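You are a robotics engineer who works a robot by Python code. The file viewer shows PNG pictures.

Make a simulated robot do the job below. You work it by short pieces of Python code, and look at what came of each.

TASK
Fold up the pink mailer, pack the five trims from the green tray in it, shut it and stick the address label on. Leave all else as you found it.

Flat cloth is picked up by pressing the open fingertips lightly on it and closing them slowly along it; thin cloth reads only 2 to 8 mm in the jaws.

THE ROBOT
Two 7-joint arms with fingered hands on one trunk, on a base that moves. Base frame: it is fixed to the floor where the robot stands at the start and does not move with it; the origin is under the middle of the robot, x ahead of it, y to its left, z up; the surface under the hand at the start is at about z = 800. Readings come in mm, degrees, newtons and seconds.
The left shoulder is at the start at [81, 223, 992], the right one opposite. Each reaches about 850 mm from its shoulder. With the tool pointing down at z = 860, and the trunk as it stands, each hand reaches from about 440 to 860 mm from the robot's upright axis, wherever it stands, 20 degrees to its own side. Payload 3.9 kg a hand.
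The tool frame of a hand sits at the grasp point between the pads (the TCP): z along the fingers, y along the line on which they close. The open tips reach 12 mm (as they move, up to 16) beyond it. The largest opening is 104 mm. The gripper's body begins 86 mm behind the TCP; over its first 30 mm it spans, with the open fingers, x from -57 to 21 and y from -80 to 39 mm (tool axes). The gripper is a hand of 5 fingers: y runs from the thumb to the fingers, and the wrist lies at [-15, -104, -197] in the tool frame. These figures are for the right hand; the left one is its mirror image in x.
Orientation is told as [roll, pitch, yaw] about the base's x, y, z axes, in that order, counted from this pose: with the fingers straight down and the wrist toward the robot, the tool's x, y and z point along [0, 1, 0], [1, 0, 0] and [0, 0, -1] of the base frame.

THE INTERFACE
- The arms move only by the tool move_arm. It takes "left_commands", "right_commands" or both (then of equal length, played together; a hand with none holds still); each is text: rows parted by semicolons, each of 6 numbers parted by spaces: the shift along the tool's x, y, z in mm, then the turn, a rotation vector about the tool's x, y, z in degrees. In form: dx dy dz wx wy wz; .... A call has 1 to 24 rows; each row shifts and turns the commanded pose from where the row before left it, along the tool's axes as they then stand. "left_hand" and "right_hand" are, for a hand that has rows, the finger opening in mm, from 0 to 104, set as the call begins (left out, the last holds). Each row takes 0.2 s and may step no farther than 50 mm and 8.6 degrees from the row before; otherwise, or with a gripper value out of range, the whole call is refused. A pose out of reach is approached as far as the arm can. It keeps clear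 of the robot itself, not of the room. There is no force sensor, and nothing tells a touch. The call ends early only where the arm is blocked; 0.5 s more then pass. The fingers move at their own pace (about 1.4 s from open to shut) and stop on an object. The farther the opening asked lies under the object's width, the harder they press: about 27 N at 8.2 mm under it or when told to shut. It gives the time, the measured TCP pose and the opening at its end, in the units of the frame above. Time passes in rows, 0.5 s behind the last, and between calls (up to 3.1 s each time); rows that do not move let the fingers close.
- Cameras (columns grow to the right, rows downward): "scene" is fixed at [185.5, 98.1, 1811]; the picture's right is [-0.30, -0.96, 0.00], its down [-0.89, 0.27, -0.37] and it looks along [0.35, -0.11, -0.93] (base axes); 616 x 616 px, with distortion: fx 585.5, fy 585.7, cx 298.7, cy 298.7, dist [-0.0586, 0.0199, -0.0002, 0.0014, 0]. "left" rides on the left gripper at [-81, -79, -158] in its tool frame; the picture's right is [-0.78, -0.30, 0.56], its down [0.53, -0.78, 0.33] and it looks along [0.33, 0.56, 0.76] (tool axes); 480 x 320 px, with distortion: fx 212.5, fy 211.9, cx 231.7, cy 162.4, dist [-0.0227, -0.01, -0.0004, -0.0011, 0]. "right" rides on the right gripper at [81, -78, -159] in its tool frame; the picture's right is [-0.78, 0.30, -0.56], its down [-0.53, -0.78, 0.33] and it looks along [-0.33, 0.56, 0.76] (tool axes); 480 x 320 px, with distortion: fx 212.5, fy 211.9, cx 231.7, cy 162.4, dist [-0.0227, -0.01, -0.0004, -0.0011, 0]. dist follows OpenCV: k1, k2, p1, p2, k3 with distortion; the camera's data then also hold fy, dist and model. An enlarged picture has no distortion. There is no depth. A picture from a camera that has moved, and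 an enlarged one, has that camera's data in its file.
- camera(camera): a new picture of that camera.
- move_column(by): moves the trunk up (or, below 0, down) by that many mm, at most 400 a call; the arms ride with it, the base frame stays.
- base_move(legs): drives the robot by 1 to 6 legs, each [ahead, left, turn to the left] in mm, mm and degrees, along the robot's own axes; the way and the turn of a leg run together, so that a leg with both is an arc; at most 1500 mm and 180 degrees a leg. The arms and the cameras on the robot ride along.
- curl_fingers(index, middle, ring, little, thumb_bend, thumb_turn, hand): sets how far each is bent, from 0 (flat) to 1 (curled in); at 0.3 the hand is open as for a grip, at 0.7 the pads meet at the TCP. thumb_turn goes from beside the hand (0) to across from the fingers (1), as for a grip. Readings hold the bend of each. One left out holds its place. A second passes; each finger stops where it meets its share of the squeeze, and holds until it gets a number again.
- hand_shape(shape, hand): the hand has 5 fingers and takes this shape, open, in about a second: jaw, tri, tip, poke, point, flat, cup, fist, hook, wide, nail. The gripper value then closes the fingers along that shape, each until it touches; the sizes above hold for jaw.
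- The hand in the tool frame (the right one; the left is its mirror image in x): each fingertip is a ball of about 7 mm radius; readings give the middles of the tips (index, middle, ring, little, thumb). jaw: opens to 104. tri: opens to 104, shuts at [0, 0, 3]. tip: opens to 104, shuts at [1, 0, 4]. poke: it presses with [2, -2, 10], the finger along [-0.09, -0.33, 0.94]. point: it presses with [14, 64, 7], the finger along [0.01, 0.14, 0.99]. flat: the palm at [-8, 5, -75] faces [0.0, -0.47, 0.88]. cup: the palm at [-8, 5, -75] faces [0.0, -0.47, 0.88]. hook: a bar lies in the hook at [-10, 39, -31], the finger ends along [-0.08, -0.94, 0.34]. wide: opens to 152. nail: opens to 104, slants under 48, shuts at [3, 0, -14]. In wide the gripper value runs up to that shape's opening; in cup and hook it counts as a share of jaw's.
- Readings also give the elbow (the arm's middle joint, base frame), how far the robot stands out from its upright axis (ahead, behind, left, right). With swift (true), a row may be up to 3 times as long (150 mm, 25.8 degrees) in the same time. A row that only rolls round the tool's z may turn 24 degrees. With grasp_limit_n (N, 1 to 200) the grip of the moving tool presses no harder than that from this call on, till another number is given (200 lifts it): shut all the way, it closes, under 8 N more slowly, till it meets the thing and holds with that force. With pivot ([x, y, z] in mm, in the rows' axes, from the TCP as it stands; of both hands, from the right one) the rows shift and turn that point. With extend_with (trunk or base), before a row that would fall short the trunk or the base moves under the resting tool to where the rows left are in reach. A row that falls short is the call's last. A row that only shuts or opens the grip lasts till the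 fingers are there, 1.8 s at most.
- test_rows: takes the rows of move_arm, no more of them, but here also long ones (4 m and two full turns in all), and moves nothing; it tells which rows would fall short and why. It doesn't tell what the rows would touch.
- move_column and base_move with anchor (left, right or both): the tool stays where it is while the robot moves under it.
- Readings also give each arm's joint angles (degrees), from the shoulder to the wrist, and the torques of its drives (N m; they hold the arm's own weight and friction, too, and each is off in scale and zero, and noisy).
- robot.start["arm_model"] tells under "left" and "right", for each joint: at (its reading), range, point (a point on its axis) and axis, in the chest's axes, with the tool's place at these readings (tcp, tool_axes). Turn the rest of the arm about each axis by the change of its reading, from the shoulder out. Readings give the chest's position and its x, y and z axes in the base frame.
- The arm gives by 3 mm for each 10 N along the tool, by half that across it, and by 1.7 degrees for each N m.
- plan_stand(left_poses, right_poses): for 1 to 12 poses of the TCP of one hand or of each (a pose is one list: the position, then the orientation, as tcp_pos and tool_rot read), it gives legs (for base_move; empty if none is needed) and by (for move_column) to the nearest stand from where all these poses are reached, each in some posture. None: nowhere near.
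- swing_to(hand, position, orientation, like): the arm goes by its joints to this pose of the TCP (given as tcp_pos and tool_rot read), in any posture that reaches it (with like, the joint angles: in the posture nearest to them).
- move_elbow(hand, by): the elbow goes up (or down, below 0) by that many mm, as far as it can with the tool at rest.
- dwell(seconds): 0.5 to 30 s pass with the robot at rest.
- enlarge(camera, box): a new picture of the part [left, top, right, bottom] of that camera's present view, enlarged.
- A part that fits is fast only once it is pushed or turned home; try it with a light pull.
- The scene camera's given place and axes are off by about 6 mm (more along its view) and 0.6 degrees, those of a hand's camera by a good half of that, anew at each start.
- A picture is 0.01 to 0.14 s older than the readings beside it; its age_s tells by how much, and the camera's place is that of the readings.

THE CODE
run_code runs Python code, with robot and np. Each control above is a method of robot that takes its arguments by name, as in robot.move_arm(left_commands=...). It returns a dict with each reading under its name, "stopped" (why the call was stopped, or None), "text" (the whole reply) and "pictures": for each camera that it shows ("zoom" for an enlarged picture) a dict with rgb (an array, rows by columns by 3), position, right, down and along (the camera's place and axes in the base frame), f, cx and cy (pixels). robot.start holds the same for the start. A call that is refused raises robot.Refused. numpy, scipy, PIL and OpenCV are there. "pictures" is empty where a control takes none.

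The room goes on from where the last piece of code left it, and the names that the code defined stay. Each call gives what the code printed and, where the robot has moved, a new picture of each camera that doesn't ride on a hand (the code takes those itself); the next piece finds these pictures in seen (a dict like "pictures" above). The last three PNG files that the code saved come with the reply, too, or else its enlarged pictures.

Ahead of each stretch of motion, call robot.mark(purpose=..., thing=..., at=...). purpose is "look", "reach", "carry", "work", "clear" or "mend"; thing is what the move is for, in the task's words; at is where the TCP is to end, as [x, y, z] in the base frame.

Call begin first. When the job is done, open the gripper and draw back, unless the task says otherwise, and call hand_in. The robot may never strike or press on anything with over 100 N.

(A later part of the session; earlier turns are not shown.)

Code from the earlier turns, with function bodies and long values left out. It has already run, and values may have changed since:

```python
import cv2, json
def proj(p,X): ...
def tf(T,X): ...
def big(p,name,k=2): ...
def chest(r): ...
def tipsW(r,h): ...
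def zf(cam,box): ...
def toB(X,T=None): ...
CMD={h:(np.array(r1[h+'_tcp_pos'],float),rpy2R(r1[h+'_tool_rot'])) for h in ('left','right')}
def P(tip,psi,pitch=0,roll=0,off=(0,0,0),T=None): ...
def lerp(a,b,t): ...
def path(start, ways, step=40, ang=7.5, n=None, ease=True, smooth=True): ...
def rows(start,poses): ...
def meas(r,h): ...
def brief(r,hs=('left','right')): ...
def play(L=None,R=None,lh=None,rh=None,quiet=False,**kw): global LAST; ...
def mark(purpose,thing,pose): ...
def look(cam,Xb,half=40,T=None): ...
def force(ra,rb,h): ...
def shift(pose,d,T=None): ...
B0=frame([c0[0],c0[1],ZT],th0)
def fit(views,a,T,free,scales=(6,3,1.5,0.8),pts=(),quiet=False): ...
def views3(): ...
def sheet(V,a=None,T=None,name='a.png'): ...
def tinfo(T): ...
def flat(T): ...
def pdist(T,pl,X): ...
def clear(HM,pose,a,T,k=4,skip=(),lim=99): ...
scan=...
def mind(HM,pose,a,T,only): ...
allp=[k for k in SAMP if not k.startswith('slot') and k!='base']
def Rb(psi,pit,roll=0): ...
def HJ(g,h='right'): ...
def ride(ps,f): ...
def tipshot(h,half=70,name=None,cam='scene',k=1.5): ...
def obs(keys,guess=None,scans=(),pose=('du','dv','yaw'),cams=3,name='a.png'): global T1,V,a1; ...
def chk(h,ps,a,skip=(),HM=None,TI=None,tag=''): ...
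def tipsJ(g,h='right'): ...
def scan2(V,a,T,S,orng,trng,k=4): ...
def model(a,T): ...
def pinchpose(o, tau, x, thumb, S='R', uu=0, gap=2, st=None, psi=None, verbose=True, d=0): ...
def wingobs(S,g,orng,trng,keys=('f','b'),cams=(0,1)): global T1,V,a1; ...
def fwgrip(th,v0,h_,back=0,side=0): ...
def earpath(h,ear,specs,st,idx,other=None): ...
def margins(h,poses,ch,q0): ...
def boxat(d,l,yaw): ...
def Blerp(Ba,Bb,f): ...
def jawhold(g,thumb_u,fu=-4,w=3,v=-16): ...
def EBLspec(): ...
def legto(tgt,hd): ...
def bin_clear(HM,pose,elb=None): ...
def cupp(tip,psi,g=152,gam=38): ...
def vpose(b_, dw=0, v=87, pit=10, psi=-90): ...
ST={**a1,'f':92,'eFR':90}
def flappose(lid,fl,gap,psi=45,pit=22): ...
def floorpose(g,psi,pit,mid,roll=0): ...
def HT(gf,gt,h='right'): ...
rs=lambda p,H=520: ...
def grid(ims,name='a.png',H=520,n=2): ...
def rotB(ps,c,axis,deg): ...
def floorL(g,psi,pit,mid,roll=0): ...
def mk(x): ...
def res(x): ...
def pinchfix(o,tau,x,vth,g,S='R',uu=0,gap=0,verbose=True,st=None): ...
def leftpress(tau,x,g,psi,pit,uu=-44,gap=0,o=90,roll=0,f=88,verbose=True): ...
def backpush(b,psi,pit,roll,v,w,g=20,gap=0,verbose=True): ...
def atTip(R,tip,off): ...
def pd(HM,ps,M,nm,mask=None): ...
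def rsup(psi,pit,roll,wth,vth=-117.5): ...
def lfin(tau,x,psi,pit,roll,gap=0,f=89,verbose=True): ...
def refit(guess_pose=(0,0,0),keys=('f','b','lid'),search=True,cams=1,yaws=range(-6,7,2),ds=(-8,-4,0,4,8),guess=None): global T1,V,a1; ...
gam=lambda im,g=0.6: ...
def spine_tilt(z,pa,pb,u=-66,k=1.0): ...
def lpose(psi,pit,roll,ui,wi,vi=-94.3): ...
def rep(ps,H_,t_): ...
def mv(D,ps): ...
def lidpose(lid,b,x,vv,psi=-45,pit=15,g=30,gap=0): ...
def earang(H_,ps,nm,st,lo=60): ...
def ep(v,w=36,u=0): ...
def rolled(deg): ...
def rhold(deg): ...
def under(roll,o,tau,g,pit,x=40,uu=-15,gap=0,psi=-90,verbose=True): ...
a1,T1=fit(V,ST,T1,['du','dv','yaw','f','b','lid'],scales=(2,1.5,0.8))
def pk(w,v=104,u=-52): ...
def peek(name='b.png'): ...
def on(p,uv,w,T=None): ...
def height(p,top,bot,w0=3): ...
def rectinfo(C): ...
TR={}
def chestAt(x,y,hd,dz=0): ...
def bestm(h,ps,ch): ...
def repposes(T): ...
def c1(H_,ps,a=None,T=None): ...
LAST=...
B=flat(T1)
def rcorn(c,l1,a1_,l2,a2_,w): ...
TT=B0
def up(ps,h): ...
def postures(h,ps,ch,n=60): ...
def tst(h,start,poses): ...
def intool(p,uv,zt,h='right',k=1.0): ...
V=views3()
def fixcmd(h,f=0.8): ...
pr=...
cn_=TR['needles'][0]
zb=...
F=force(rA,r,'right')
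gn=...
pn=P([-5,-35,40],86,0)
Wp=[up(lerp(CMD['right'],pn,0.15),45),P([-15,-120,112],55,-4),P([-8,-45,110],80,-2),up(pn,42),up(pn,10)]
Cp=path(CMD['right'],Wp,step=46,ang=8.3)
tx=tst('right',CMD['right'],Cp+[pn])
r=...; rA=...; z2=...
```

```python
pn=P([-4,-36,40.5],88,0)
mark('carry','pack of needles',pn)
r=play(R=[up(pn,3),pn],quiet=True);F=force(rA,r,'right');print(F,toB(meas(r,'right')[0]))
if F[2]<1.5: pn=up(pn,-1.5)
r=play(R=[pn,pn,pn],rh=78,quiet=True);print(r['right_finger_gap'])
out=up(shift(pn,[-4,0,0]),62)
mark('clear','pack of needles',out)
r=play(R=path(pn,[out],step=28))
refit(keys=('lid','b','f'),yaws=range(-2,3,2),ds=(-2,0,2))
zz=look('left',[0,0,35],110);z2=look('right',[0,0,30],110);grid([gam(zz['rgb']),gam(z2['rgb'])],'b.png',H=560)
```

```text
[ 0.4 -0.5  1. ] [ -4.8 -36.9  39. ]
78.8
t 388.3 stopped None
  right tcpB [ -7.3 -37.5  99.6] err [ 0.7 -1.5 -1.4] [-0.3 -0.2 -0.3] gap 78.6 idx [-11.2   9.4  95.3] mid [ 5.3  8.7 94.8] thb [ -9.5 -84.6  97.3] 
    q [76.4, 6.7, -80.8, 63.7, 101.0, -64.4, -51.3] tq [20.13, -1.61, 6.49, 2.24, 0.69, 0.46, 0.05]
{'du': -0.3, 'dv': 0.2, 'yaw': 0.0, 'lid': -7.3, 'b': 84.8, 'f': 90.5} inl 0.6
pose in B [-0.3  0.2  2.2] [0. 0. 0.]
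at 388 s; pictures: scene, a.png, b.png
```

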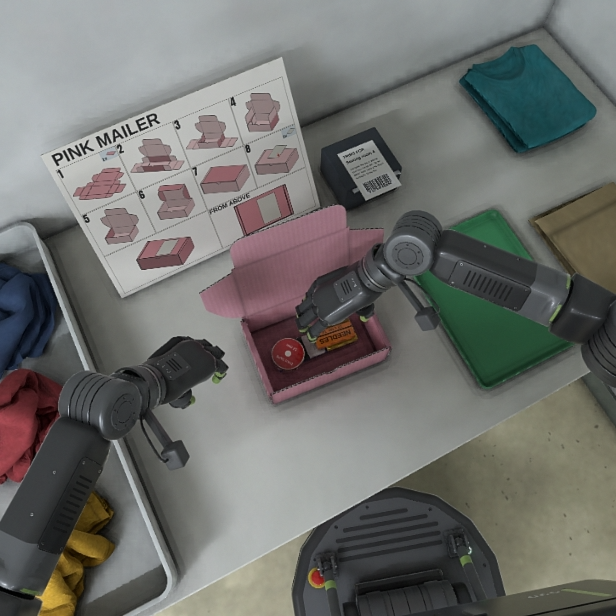

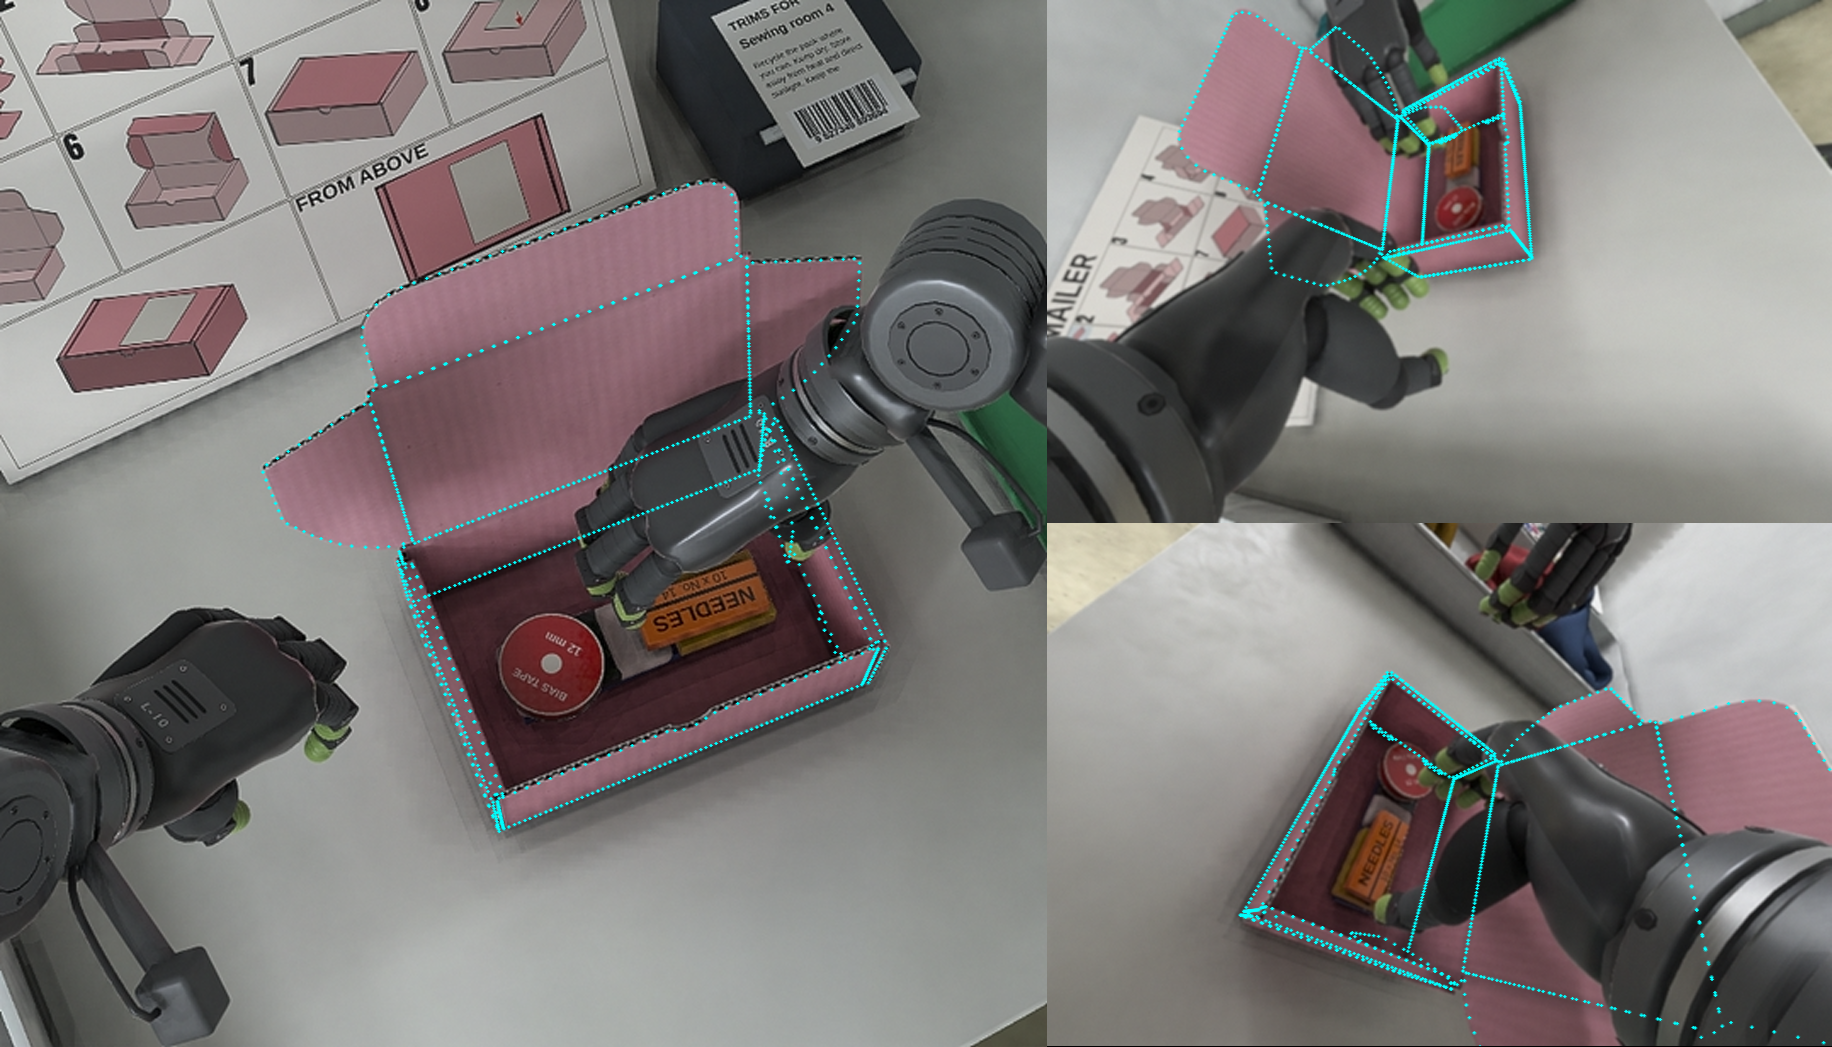

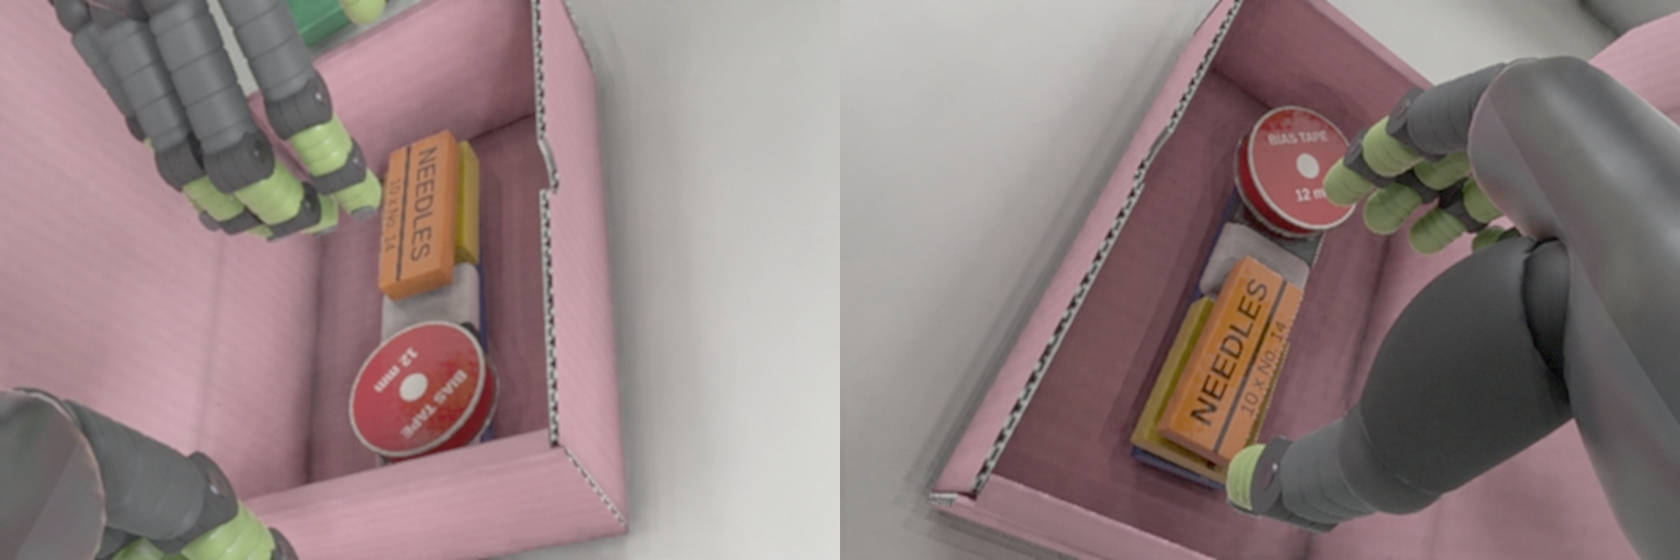

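```python
B=flat(T1);ST.update(flR=4,flL=0)
FSEQ=[(0,85,-7),(8,89,-2),(20,90,5),(45,90,5),(70,89,0),(95,87,-3),(124,86,-6)]
def flappose(S,phi,b,lid,psi,pit,g,xc=62,yc=46,gap=0,st=None,roll=0):
    h='right' if S=='R' else 'left';a={**(ST if st is None else st),'fl'+S:phi,'b':b,'lid':lid};M=model(a,B);Tp,poly=M['fl'+S];R=Rb(psi,pit,roll);H_=HJ(g,h)
    sy=np.sign(poly[5][1]);n=-Tp[:3,2];X=H_[0]@R.T;Xl=X@Tp[:3,:3]
    fing=np.array([s_[:3] in('idx','mid','rin','lit') and s_[-1] in '23' for s_ in H_[2]])
    hgt=-Xl[:,2]-H_[1];i=np.where(fing)[0][hgt[fing].argmin()]
    best=None
    for j in set([i,int(np.where(np.array(H_[2])=='idx3')[0][-1])]):
        p=tf(Tp,[yc,sy*xc,0])+n*(H_[1][j]+0.9)-X[j]
        for it in range(40):
            d,L_=pdist(Tp,poly,X+p);d=d-H_[1]-0.9
            if d.min()>-0.15: break
            p=p+n*max(0.3,-d.min())
        k=d.argmin();ps=(p+n*gap,R);oth=mind(H_,ps,a,B,[q for q in allp+['base'] if q!='fl'+S])
        o=(ps,H_[2][k],int(L_[k,0]),int(abs(L_[k,1])),oth)
        if best is None or (o[3]<best[3] and o[2]>30): best=o
    return best
ch=chest(LAST)
for psi,pit,g in ((-30,10,70),(-45,10,60),(-60,15,40),(-60,25,20),(-75,20,10),(-45,25,80)):
    print(psi,pit,g);O=[flappose('L',*f,psi,pit,g) for f in FSEQ]
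    for f,o in zip(FSEQ,O): print('   ',f[0],toB(o[0][0]).round(),o[1:])
    print('   m',margins('left',[o[0] for o in O],ch,LAST['left_joint angles']))
```

```text
-30 10 70
    0 [108. 171.  73.] ('palm', 71, 85, (52.6, 'palm', 'lid'))
    8 [ 73. 177.  84.] ('palm', 68, 87, (50.5, 'idx1', 'lid'))
    20 [ 27. 171. 127.] ('idx1', 53, 116, (35.6, 'idx2', 'lid'))
    45 [  7. 168.  84.] ('idx1', 59, 75, (30.9, 'idx3', 'oL'))
    70 [ -3. 150.  87.] ('idx1', 46, 62, (19.0, 'idx3', 'oL'))
    95 [ -6. 131. 115.] ('idx2', 46, 62, (27.5, 'mid2', 'lid'))
    124 [  4. 108. 117.] ('idx2', 46, 61, (17.0, 'ring2', 'lid'))
   m [50, 41, 28, 27, 24, 21, 23]
-45 10 60
    0 [100. 178.  78.] ('palm', 70, 84, (49.4, 'idx1', 'lid'))
    8 [ 68. 181.  86.] ('idx1', 64, 83, (43.2, 'idx1', 'lid'))
    20 [ 35. 174. 127.] ('idx1', 47, 112, (31.9, 'idx2', 'lid'))
    45 [ 14. 172.  85.] ('idx1', 59, 76, (30.9, 'idx3', 'oL'))
    70 [  7. 157.  88.] ('idx1', 46, 62, (21.0, 'idx3', 'oL'))
    95 [  6. 138. 117.] ('idx2', 46, 62, (23.9, 'mid2', 'lid'))
    124 [ -1. 107. 122.] ('mid2', 46, 61, (25.7, 'ring2', 'lid'))
   m [56, 47, 37, 35, 32, 29, 27]
-60 15 40
    0 [102. 177.  80.] ('idx1', 65, 82, (43.2, 'idx1', 'lid'))
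    8 [ 74. 179.  87.] ('idx1', 62, 80, (40.1, 'idx1', 'lid'))
    20 [ 47. 169. 127.] ('idx1', 45, 111, (28.8, 'idx1', 'lid'))
    45 [ 27. 170.  85.] ('idx1', 46, 61, (30.9, 'mid1', 'lid'))
    70 [ 20. 156.  88.] ('idx1', 46, 62, (22.8, 'mid1', 'lid'))
    95 [  2. 136.  93.] ('mid1', 45, 61, (19.5, 'idx3', 'oL'))
    124 [ 11. 113.  95.] ('mid1', 45, 62, (16.1, 'lit2', 'lid'))
   m [45, 48, 47, 46, 43, 37, 38]
-60 25 20
    0 [108. 167.  80.] ('idx1', 65, 82, (43.3, 'idx1', 'lid'))
    8 [ 80. 169.  86.] ('idx1', 62, 80, (40.1, 'idx1', 'lid'))
    20 [ 53. 161. 127.] ('idx1', 47, 112, (30.5, 'idx2', 'lid'))
    45 [ 30. 161. 109.] ('idx2', 45, 61, (31.2, 'mid1', 'lid'))
    70 [ 26. 145.  87.] ('idx1', 46, 62, (21.7, 'idx3', 'oL'))
    95 [  8. 126.  91.] ('mid1', 45, 61, (18.3, 'idx3', 'oL'))
    124 [ 18. 100. 121.] ('mid2', 46, 61, (18.9, 'lit2', 'lid'))
   m [34, 39, 45, 45, 45, 39, 37]
-75 20 10
    0 [110. 168.  85.] ('idx1', 63, 87, (41.3, 'idx1', 'lid'))
    8 [ 82. 170.  90.] ('idx1', 60, 83, (38.7, 'idx1', 'lid'))
    20 [ 58. 169.  90.] ('idx1', 46, 61, (33.8, 'mid1', 'lid'))
    45 [ 39. 161.  88.] ('idx1', 46, 61, (25.3, 'mid1', 'lid'))
    70 [ 33. 147.  91.] ('idx1', 46, 62, (18.8, 'mid1', 'lid'))
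    95 [ 14. 133.  97.] ('mid1', 45, 61, (22.6, 'idx3', 'oL'))
    124 [  9. 100.  95.] ('ring1', 45, 62, (11.1, 'th3', 'oL'))
   m [36, 40, 43, 46, 50, 50, 47]
-45 25 80
    0 [102. 170.  67.] ('idx1', 66, 69, (46.3, 'idx1', 'lid'))
    8 [ 75. 173.  74.] ('idx1', 65, 70, (41.0, 'idx3', 'oL'))
    20 [ 48. 173.  75.] ('idx1', 62, 70, (30.3, 'idx3', 'oL'))
    45 [ 22. 164.  72.] ('idx1', 57, 67, (21.3, 'idx3', 'sL'))
    70 [  5. 156.  97.] ('idx2', 46, 61, (29.9, 'mid2', 'lid'))
    95 [  7. 137. 101.] ('idx2', 46, 62, (22.9, 'mid2', 'lid'))
    124 [ -1. 107. 104.] ('mid2', 46, 61, (23.4, 'th3', 'sL'))
   m [49, 48, 42, 36, 30, 29, 26]
at 388 s; pictures: none, as the robot has not moved
```

```python
for psi,pit,g in ((45,20,10),(58,18,10),(70,10,10)):
    print(psi,pit,g);O=[flappose('R',*f,psi,pit,g,xc=65) for f in FSEQ]
    for f,o in zip(FSEQ,O): print('   ',f[0],toB(o[0][0]).round(),o[1:])
    print('   m',margins('right',[o[0] for o in O],ch,LAST['right_joint angles']))
hr=P([-24,-105,45],90,0)
print(clear(HJ(30),hr,ST,B,3),mind(HJ(6),hr,{**ST,'b':90,'lid':10},B,['lid','flR']),margins('right',[hr],ch,LAST['right_joint angles']))
```

```text
45 20 10
    0 [ 115. -165.   84.] ('palm', 66, 92, (49.3, 'idx1', 'lid'))
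    8 [  74. -157.  134.] ('idx1', 41, 116, (29.6, 'idx1', 'lid'))
    20 [  50. -156.  133.] ('idx3', 46, 65, (27.1, 'idx1', 'lid'))
    45 [  27. -159.   91.] ('idx1', 58, 88, (35.7, 'idx3', 'sR'))
    70 [  20. -144.   94.] ('idx1', 45, 65, (26.0, 'idx3', 'oR'))
    95 [  21. -125.   98.] ('idx1', 45, 64, (19.7, 'mid1', 'lid'))
    124 [ 11. -96. 102.] ('mid1', 45, 65, (17.3, 'th3', 'sR'))
   m [42, 51, 54, 56, 54, 53, 51]
58 18 10
    0 [ 111. -169.   87.] ('palm', 69, 94, (45.5, 'idx1', 'lid'))
    8 [  80. -171.   94.] ('idx1', 61, 92, (40.8, 'idx1', 'lid'))
    20 [  53. -157.  133.] ('idx3', 46, 65, (24.6, 'idx1', 'lid'))
    45 [  31. -162.   92.] ('idx1', 45, 64, (31.1, 'mid1', 'lid'))
    70 [  24. -147.   95.] ('idx1', 45, 65, (22.9, 'mid1', 'lid'))
    95 [   6. -127.  101.] ('mid1', 45, 64, (24.6, 'idx3', 'oR'))
    124 [  15. -104.  103.] ('mid1', 45, 65, (19.4, 'th3', 'sR'))
   m [36, 43, 48, 51, 50, 51, 48]
70 10 10
    0 [ 111. -174.   92.] ('palm', 67, 99, (43.4, 'idx1', 'lid'))
    8 [  80. -176.   98.] ('idx1', 58, 95, (39.4, 'idx1', 'lid'))
    20 [  54. -175.   98.] ('idx1', 57, 95, (36.1, 'mid1', 'lid'))
    45 [  34. -168.   96.] ('idx1', 45, 64, (27.4, 'mid1', 'lid'))
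    70 [  28. -153.   99.] ('idx1', 45, 65, (20.2, 'mid1', 'lid'))
    95 [  10. -137.  107.] ('mid1', 45, 64, (26.9, 'ring1', 'lid'))
    124 [  19. -113.  108.] ('mid1', 45, 65, (12.9, 'lit2', 'lid'))
   m [11, 35, 41, 44, 44, 45, 42]
[(6.3, 'ring3', 'eBR', 'in', (72, 38)), (6.4, 'lit3', 'eBR', 'in', (58, 53)), (11.4, 'th3', 'oR', 'out', (41, -24))] (21.0, 'palm', 'flR') [38]
at 388 s; pictures: none, as the robot has not moved
```

```python
ST.update(eBR=90,eFR=90,oR=90)
fixcmd('left',0.0)
OL=[flappose('L',*f,-75,20,10,xc=66)[0] for f in FSEQ]
st0=shift(OL[0],[10,0,0]);print([toB(o[0]).round().tolist() for o in OL])
Lp=path(CMD['left'],[P([50,218,110],-70,14),P([122,212,93],-75,20),st0],step=36)
Rp=path(CMD['right'],[up(hr,50),hr],step=22,n=len(Lp))
print(len(Lp),[c1(HJ(20,'left'),a)[0] for a in Lp],[c1(HJ(34),a)[0] for a in Rp],[c1(HJ(78),a)[0] for a in Rp[:4]])
tx=robot.test_rows(left_commands=rows(CMD['left'],Lp),right_commands=rows(CMD['right'],Rp))['text'];print(tx[:60])
if tx.startswith('every'):
    mark('reach','right side wall and left lid flap',hr)
    r=play(Lp,Rp,lh=10,rh=30,quiet=True);rA=r
    r=play(R=[hr],rh=0,grasp_limit_n=200);print(force(rA,r,'right'))
    refit(keys=('lid',),yaws=range(-4,5,2),ds=(-4,-2,0,2,4));brief(r)
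```

```text
[[111.0, 168.0, 89.0], [83.0, 170.0, 94.0], [58.0, 169.0, 94.0], [39.0, 161.0, 92.0], [33.0, 147.0, 95.0], [15.0, 133.0, 101.0], [9.0, 100.0, 99.0]]
7 [60.9, 37.9, 23.7, 18.4, 24.8, 15.5, 9.1] [32.4, 20.3, 16.8, 19.1, 13.2, 13.2, 13.2] [21.3, 19.2, 26.8, 36.5]
every row is in reach
left fingertips at the last pose, as n
t 391.8 stopped None
  right tcpB [ -24.5 -106.    44. ] err [-0.5 -1.  -1. ] [-0.2 -0.3  0.2] gap 5.8 idx [-30.3 -98.2  40.2] mid [-13.3 -97.3  41.7] thb [ -25. -117.   41.] 
    q [70.2, 15.4, -80.4, 66.8, 101.3, -64.2, -61.3] tq [19.45, -0.96, 6.59, 2.18, 0.68, 0.59, 0.07]
[-0.5  0.1 -0.6]
{'du': -0.6, 'dv': 1.1, 'yaw': -0.7, 'lid': -7.1} inl 0.63
pose in B [ 1.4 -0.9  2.2] [ 0.   0.  -0.7]
t 391.8 stopped None
  left tcpB [120.8 166.2  88.8] err [-0.  -2.   0.2] [ 0.1  0.2 -0.1] gap 9.8 idx [118.4 152.8  89.4] mid [134.8 157.8  89.2] thb [117.7 177.1  81.8] 
    q [65.0, 54.0, -71.8, 58.9, 136.3, -57.8, -82.0] tq [15.58, 5.19, 6.53, 0.32, 0.96, -0.03, -0.04]
  right tcpB [ -24.5 -106.    44. ] err [-0.5 -1.  -1. ] [-0.2 -0.3  0.2] gap 5.8 idx [-30.3 -98.2  40.2] mid [-13.3 -97.3  41.7] thb [ -25. -117.   41.] 
    q [70.2, 15.4, -80.4, 66.8, 101.3, -64.2, -61.3] tq [19.45, -0.96, 6.59, 2.18, 0.68, 0.59, 0.07]
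at 392 s; pictures: scene, a.png
```

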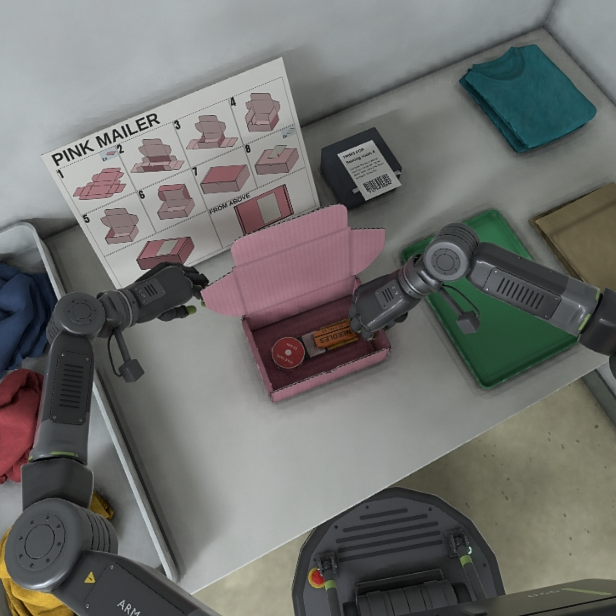

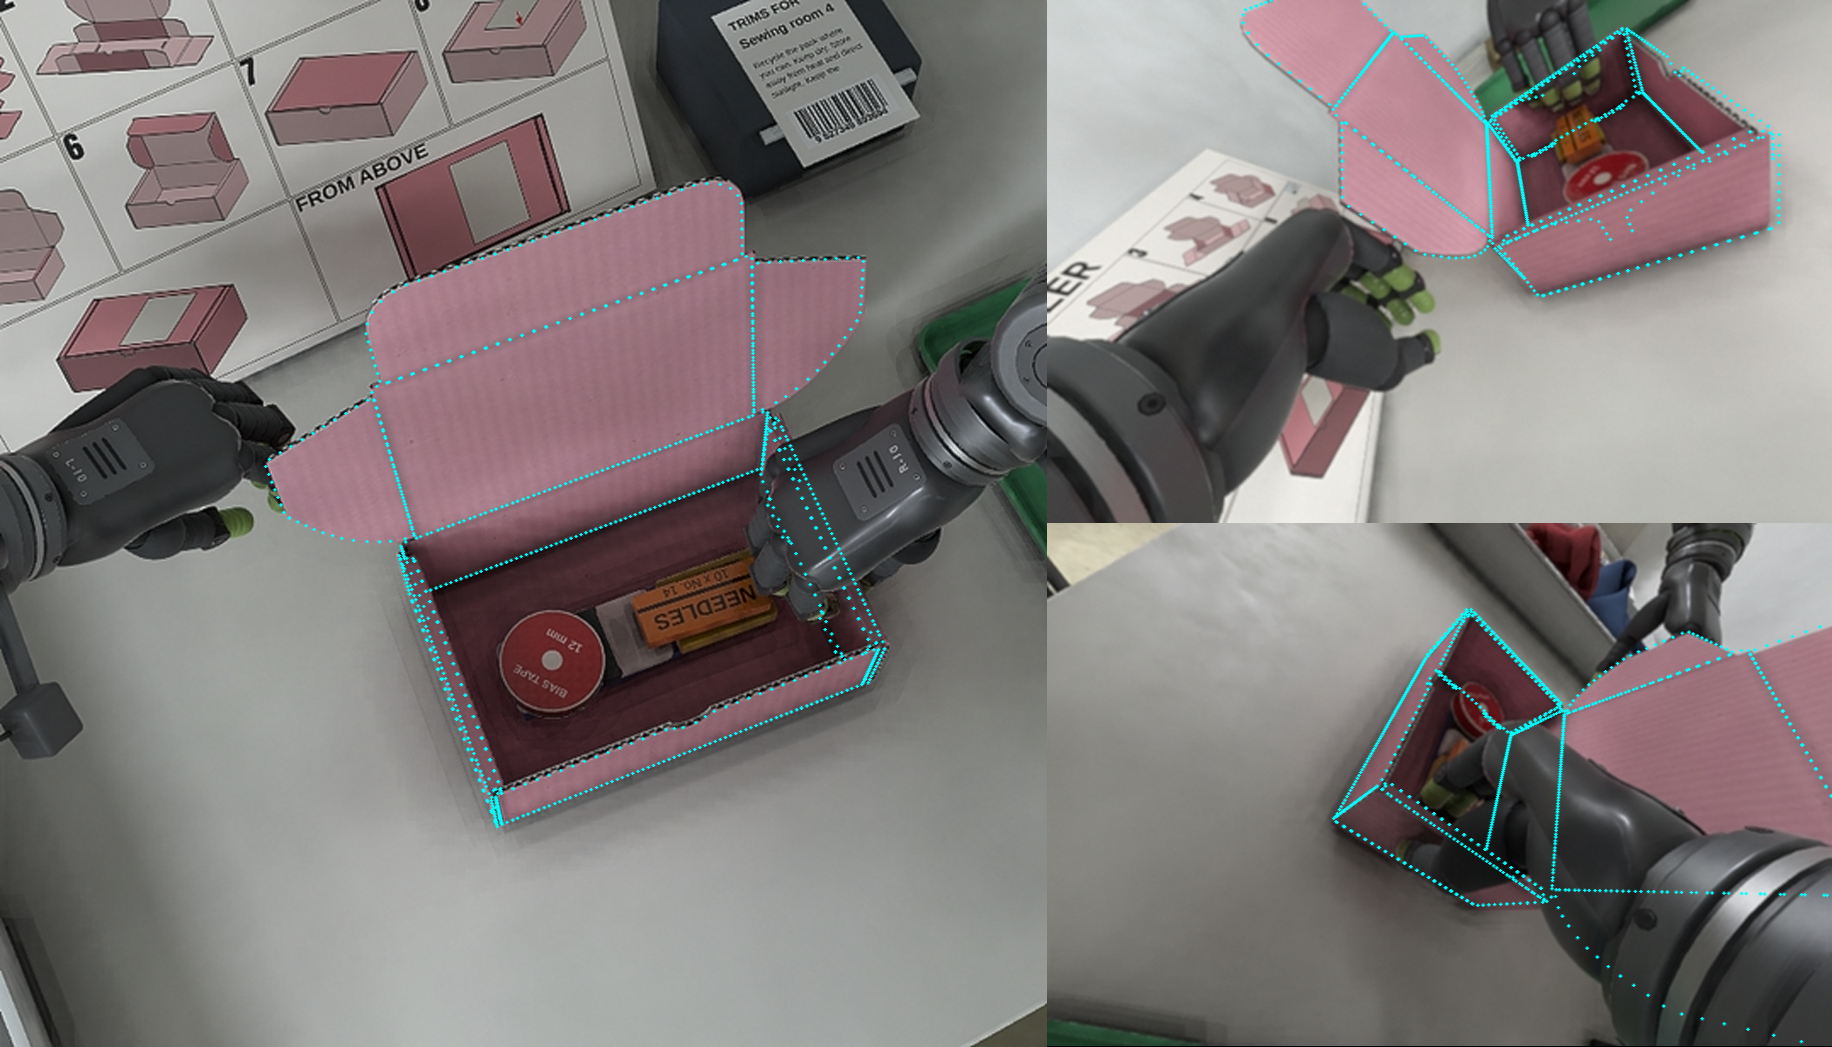

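```python
B=flat(T1);rB=r
OL=[flappose('L',*f,-75,20,10,xc=66)[0] for f in FSEQ]
Lp=path(CMD['left'],OL[:4],step=17);Lp=[CMD['left']]+Lp
Rp=[up(hr,-5),up(hr,-10),up(hr,-11)]
mark('work','left lid flap',Lp[-1])
r=play(Lp,Rp);print(force(rB,r,'left'),force(rB,r,'right'))
obs(['flL','lid'],guess={'flL':45,'b':90,'lid':5},scans=[('lid',range(-10,26,3)),('flL',range(15,80,5))],cams=3)
```

```text
t 393.6 stopped None
  left tcpB [ 38.5 162.6  90.7] err [-0.2  1.3 -1.6] [0.1 0.3 0.2] gap 9.8 idx [ 36.1 149.2  91.3] mid [ 52.5 154.2  91.1] thb [ 35.3 173.4  83.7] 
    q [58.1, 67.2, -70.7, 84.4, 135.0, -46.7, -75.7] tq [11.31, 6.17, 7.36, 0.73, 1.03, -0.31, -0.11]
  right tcpB [ -21.7 -102.3   42.8] err [2.4 2.1 8.8] [ 0.3 -0.7  0.4] gap 3.7 idx [-28.3 -95.5  39.7] mid [-10.6 -93.5  40.7] thb [ -22.5 -113.6   40.3] 
    q [69.8, 14.9, -80.0, 65.7, 101.4, -64.2, -62.5] tq [11.7, 0.79, 1.17, 0.23, -0.98, -0.16, 0.12]
[ 1.8 -0.4  1.5] [ 0.2  0.6 16.1]
lid [(609, 2), (467, 5), (453, 20)]
flL [(609, 45), (586, 50), (577, 40)]
{'du': 1.0, 'dv': -0.2, 'yaw': -0.4, 'flL': 47.6, 'lid': 2.1} inl 0.5
at 394 s; pictures: scene, a.png
```

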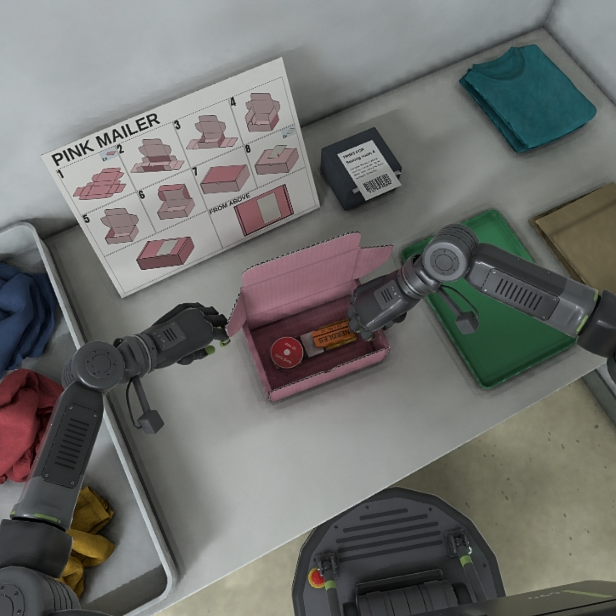

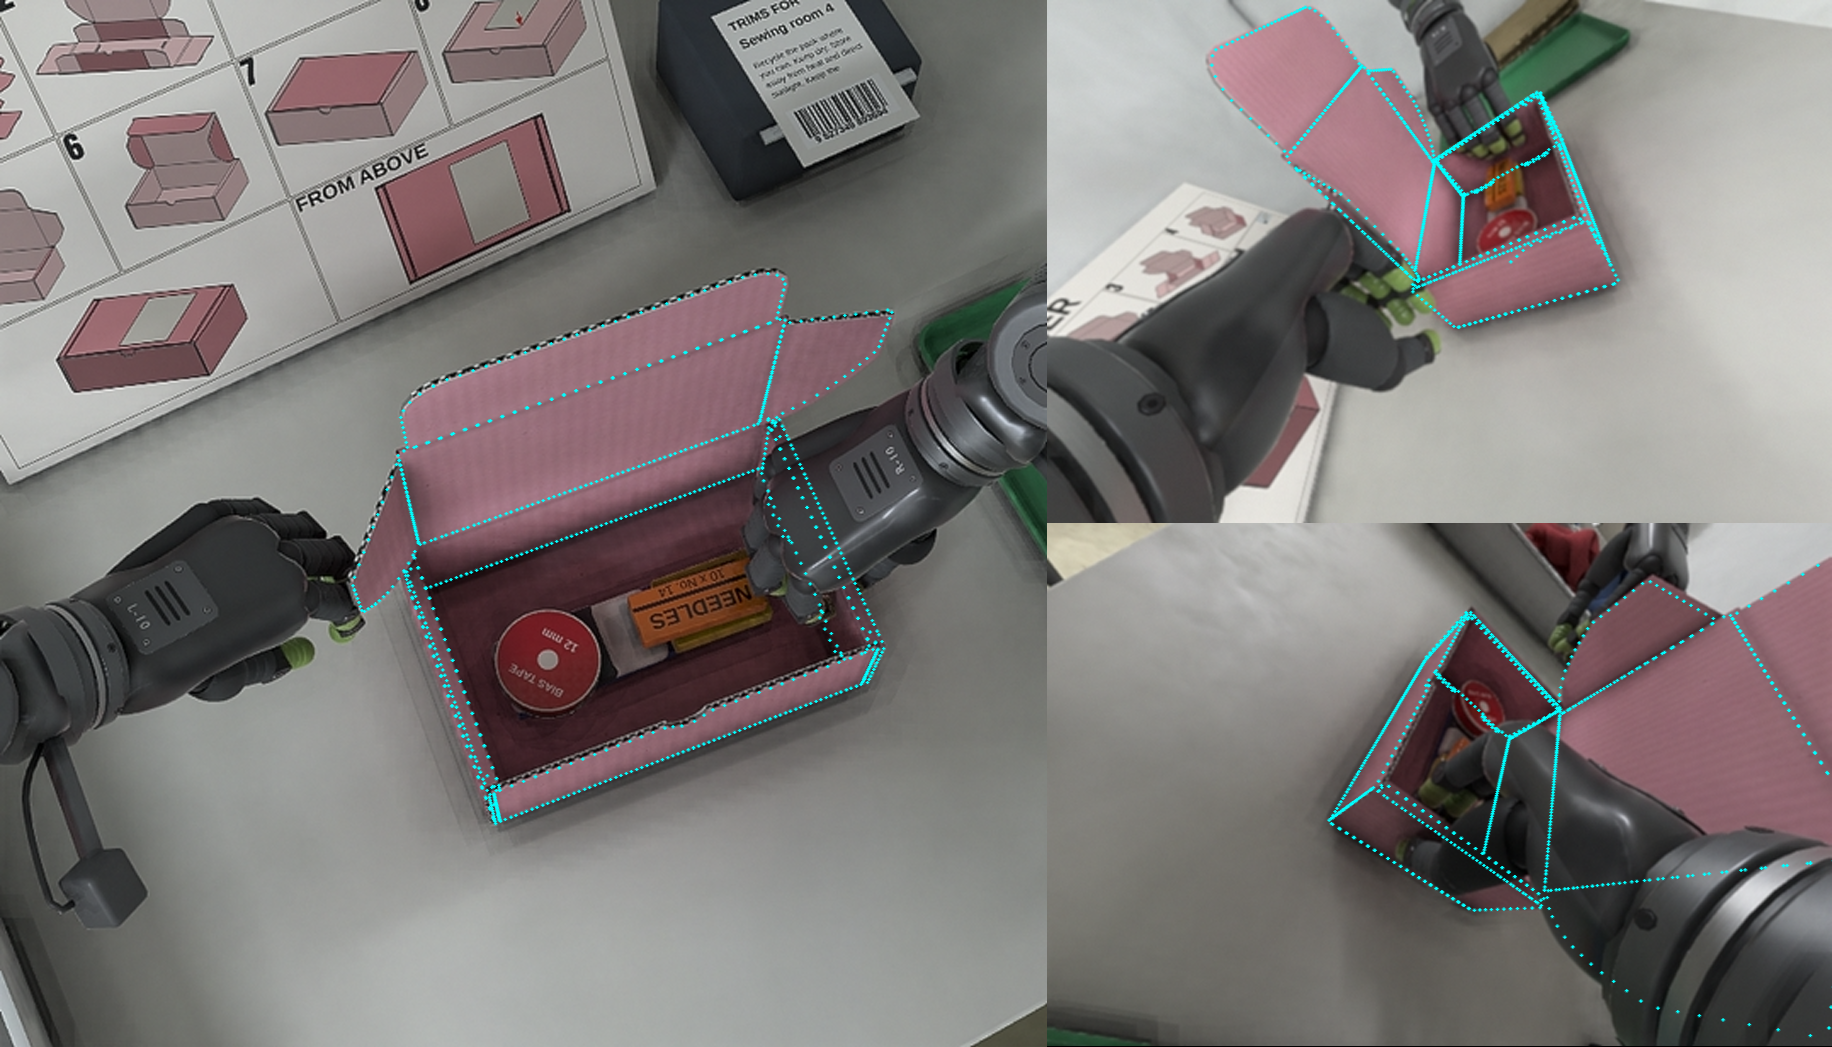

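```python
B=flat(T1)
OL=[flappose('L',*f,-75,20,10,xc=66)[0] for f in ((70,89,0),(95,88,-2),(122,87,-4))]
Lp=path(CMD['left'],OL,step=17)
mark('work','left lid flap',Lp[-1])
r=play(Lp);print(force(rB,r,'left'),force(rB,r,'right'))
obs(['flL','lid','b'],guess={'flL':120,'b':87,'lid':-4},scans=[('lid',range(-16,10,2)),('flL',range(96,140,3))],cams=3)
```

```text
t 395.1 stopped None
  left tcpB [ 17.1 111.8 100.4] err [-1.5  0.9 -1. ] [-0.2  0.2  0.1] gap 10.4 idx [ 14.7  98.4 101.1] mid [ 30.7 103.4 101.1] thb [ 14.  122.6  93.3] 
    q [61.0, 66.1, -74.5, 92.6, 129.4, -39.8, -66.7] tq [11.82, 4.77, 7.91, 0.78, 0.97, 0.17, -0.12]
[-0.9  2.3  2.8] [ 0.1 -1.7 16.3]
lid [(298, 0), (291, 2), (265, 6)]
flL [(311, 111), (303, 108), (302, 114)]
{'du': 1.6, 'dv': -3.4, 'yaw': -0.9, 'flL': 111.9, 'lid': -3.5, 'b': 90.7} inl 0.44
at 395 s; pictures: scene, a.png
```

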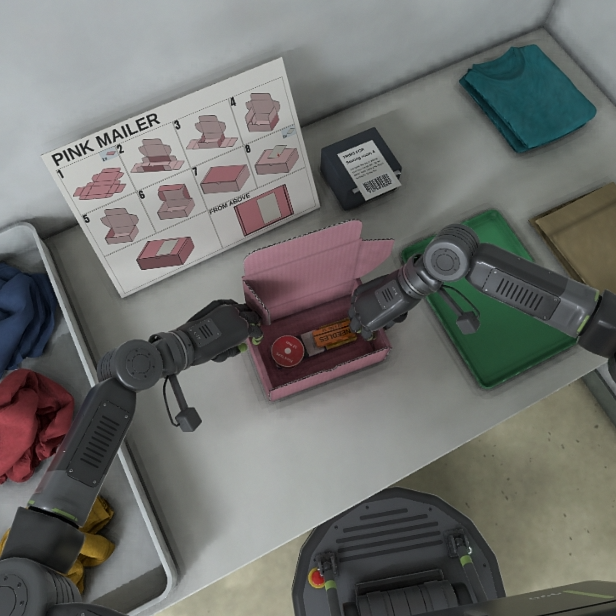

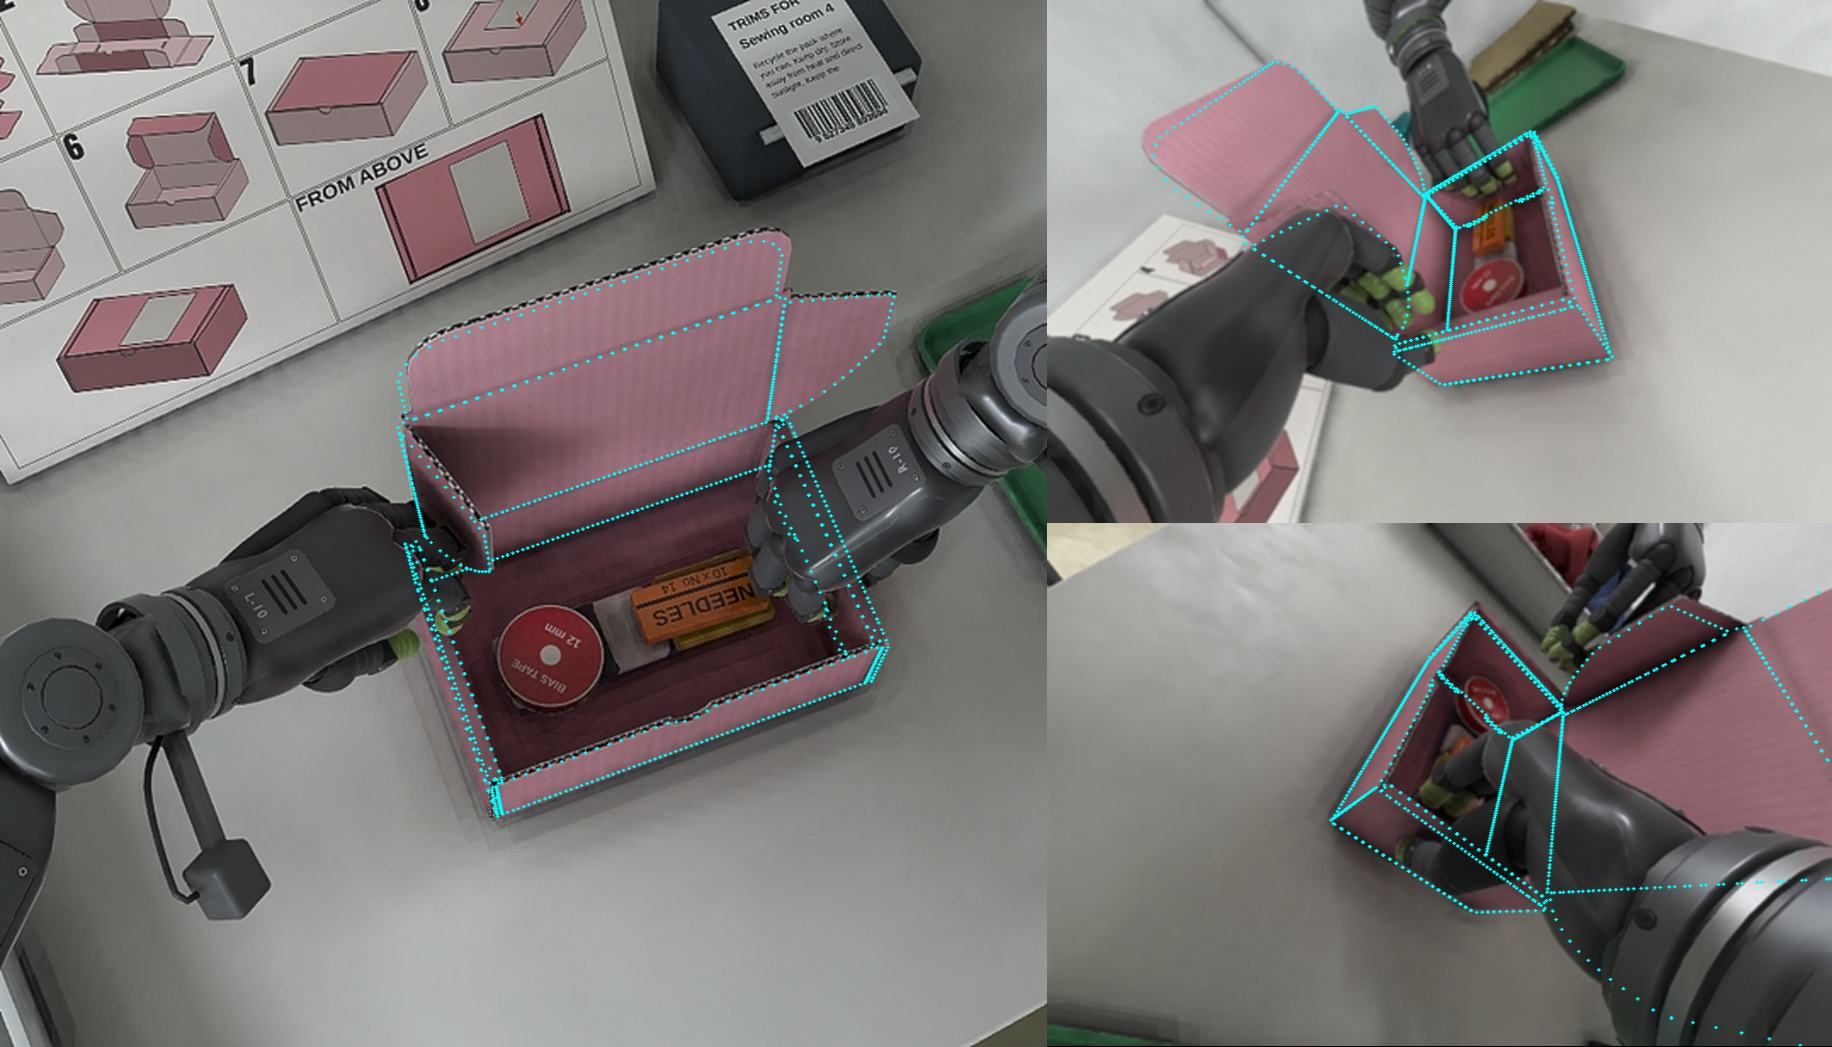

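```python
a1,T1=fit(V,a1,T1,['du','dv','dw','yaw','rx','flL','lid'],scales=(2,1.5,0.8));tinfo(T1)
l2=shift(CMD['left'],[4,-11,-6])
mark('work','left lid flap',l2)
r=play([lerp(CMD['left'],l2,0.6),l2]);print(force(rB,r,'left'),force(rB,r,'right'))
V=views3();print(scan(V,a1,T1,'flL',range(110,140,2)))
a1,T1=fit(V,{**a1,'flL':124},T1,['du','dv','dw','yaw','rx','flL','lid'],scales=(3,1.5,0.8));tinfo(T1);sheet(V,a1,T1)
```

```text
{'du': -1.6, 'dv': 3.5, 'dw': 4.7, 'yaw': 0.8, 'rx': 2.5, 'flL': 108.2, 'lid': -4.4} inl 0.49
pose in B [-0.   0.1  6.9] [ 2.5  0.  -0. ]
t 396.1 stopped None
  left tcpB [ 19.3 101.   94.4] err [-3.4  1.2 -1. ] [-0.3  0.2  0.1] gap 10.3 idx [16.9 87.6 95.1] mid [33.8 90.7 94.2] thb [ 16.1 111.8  87.3] 
    q [60.8, 64.2, -74.8, 91.8, 128.3, -38.7, -66.0] tq [13.26, 4.51, 7.87, 0.69, 0.7, 0.23, -0.13]
[-1.6  2.1  2.6] [ 0.7 -0.4 16. ]
[(190, 130), (188, 132), (188, 128)]
{'du': 2.7, 'dv': -1.3, 'dw': -3.8, 'yaw': -1.3, 'rx': -2.5, 'flL': 127.5, 'lid': -7.6} inl 0.5
pose in B [ 2.7 -1.   3. ] [-0.   0.1 -1.3]
at 396 s; pictures: scene, a.png
```

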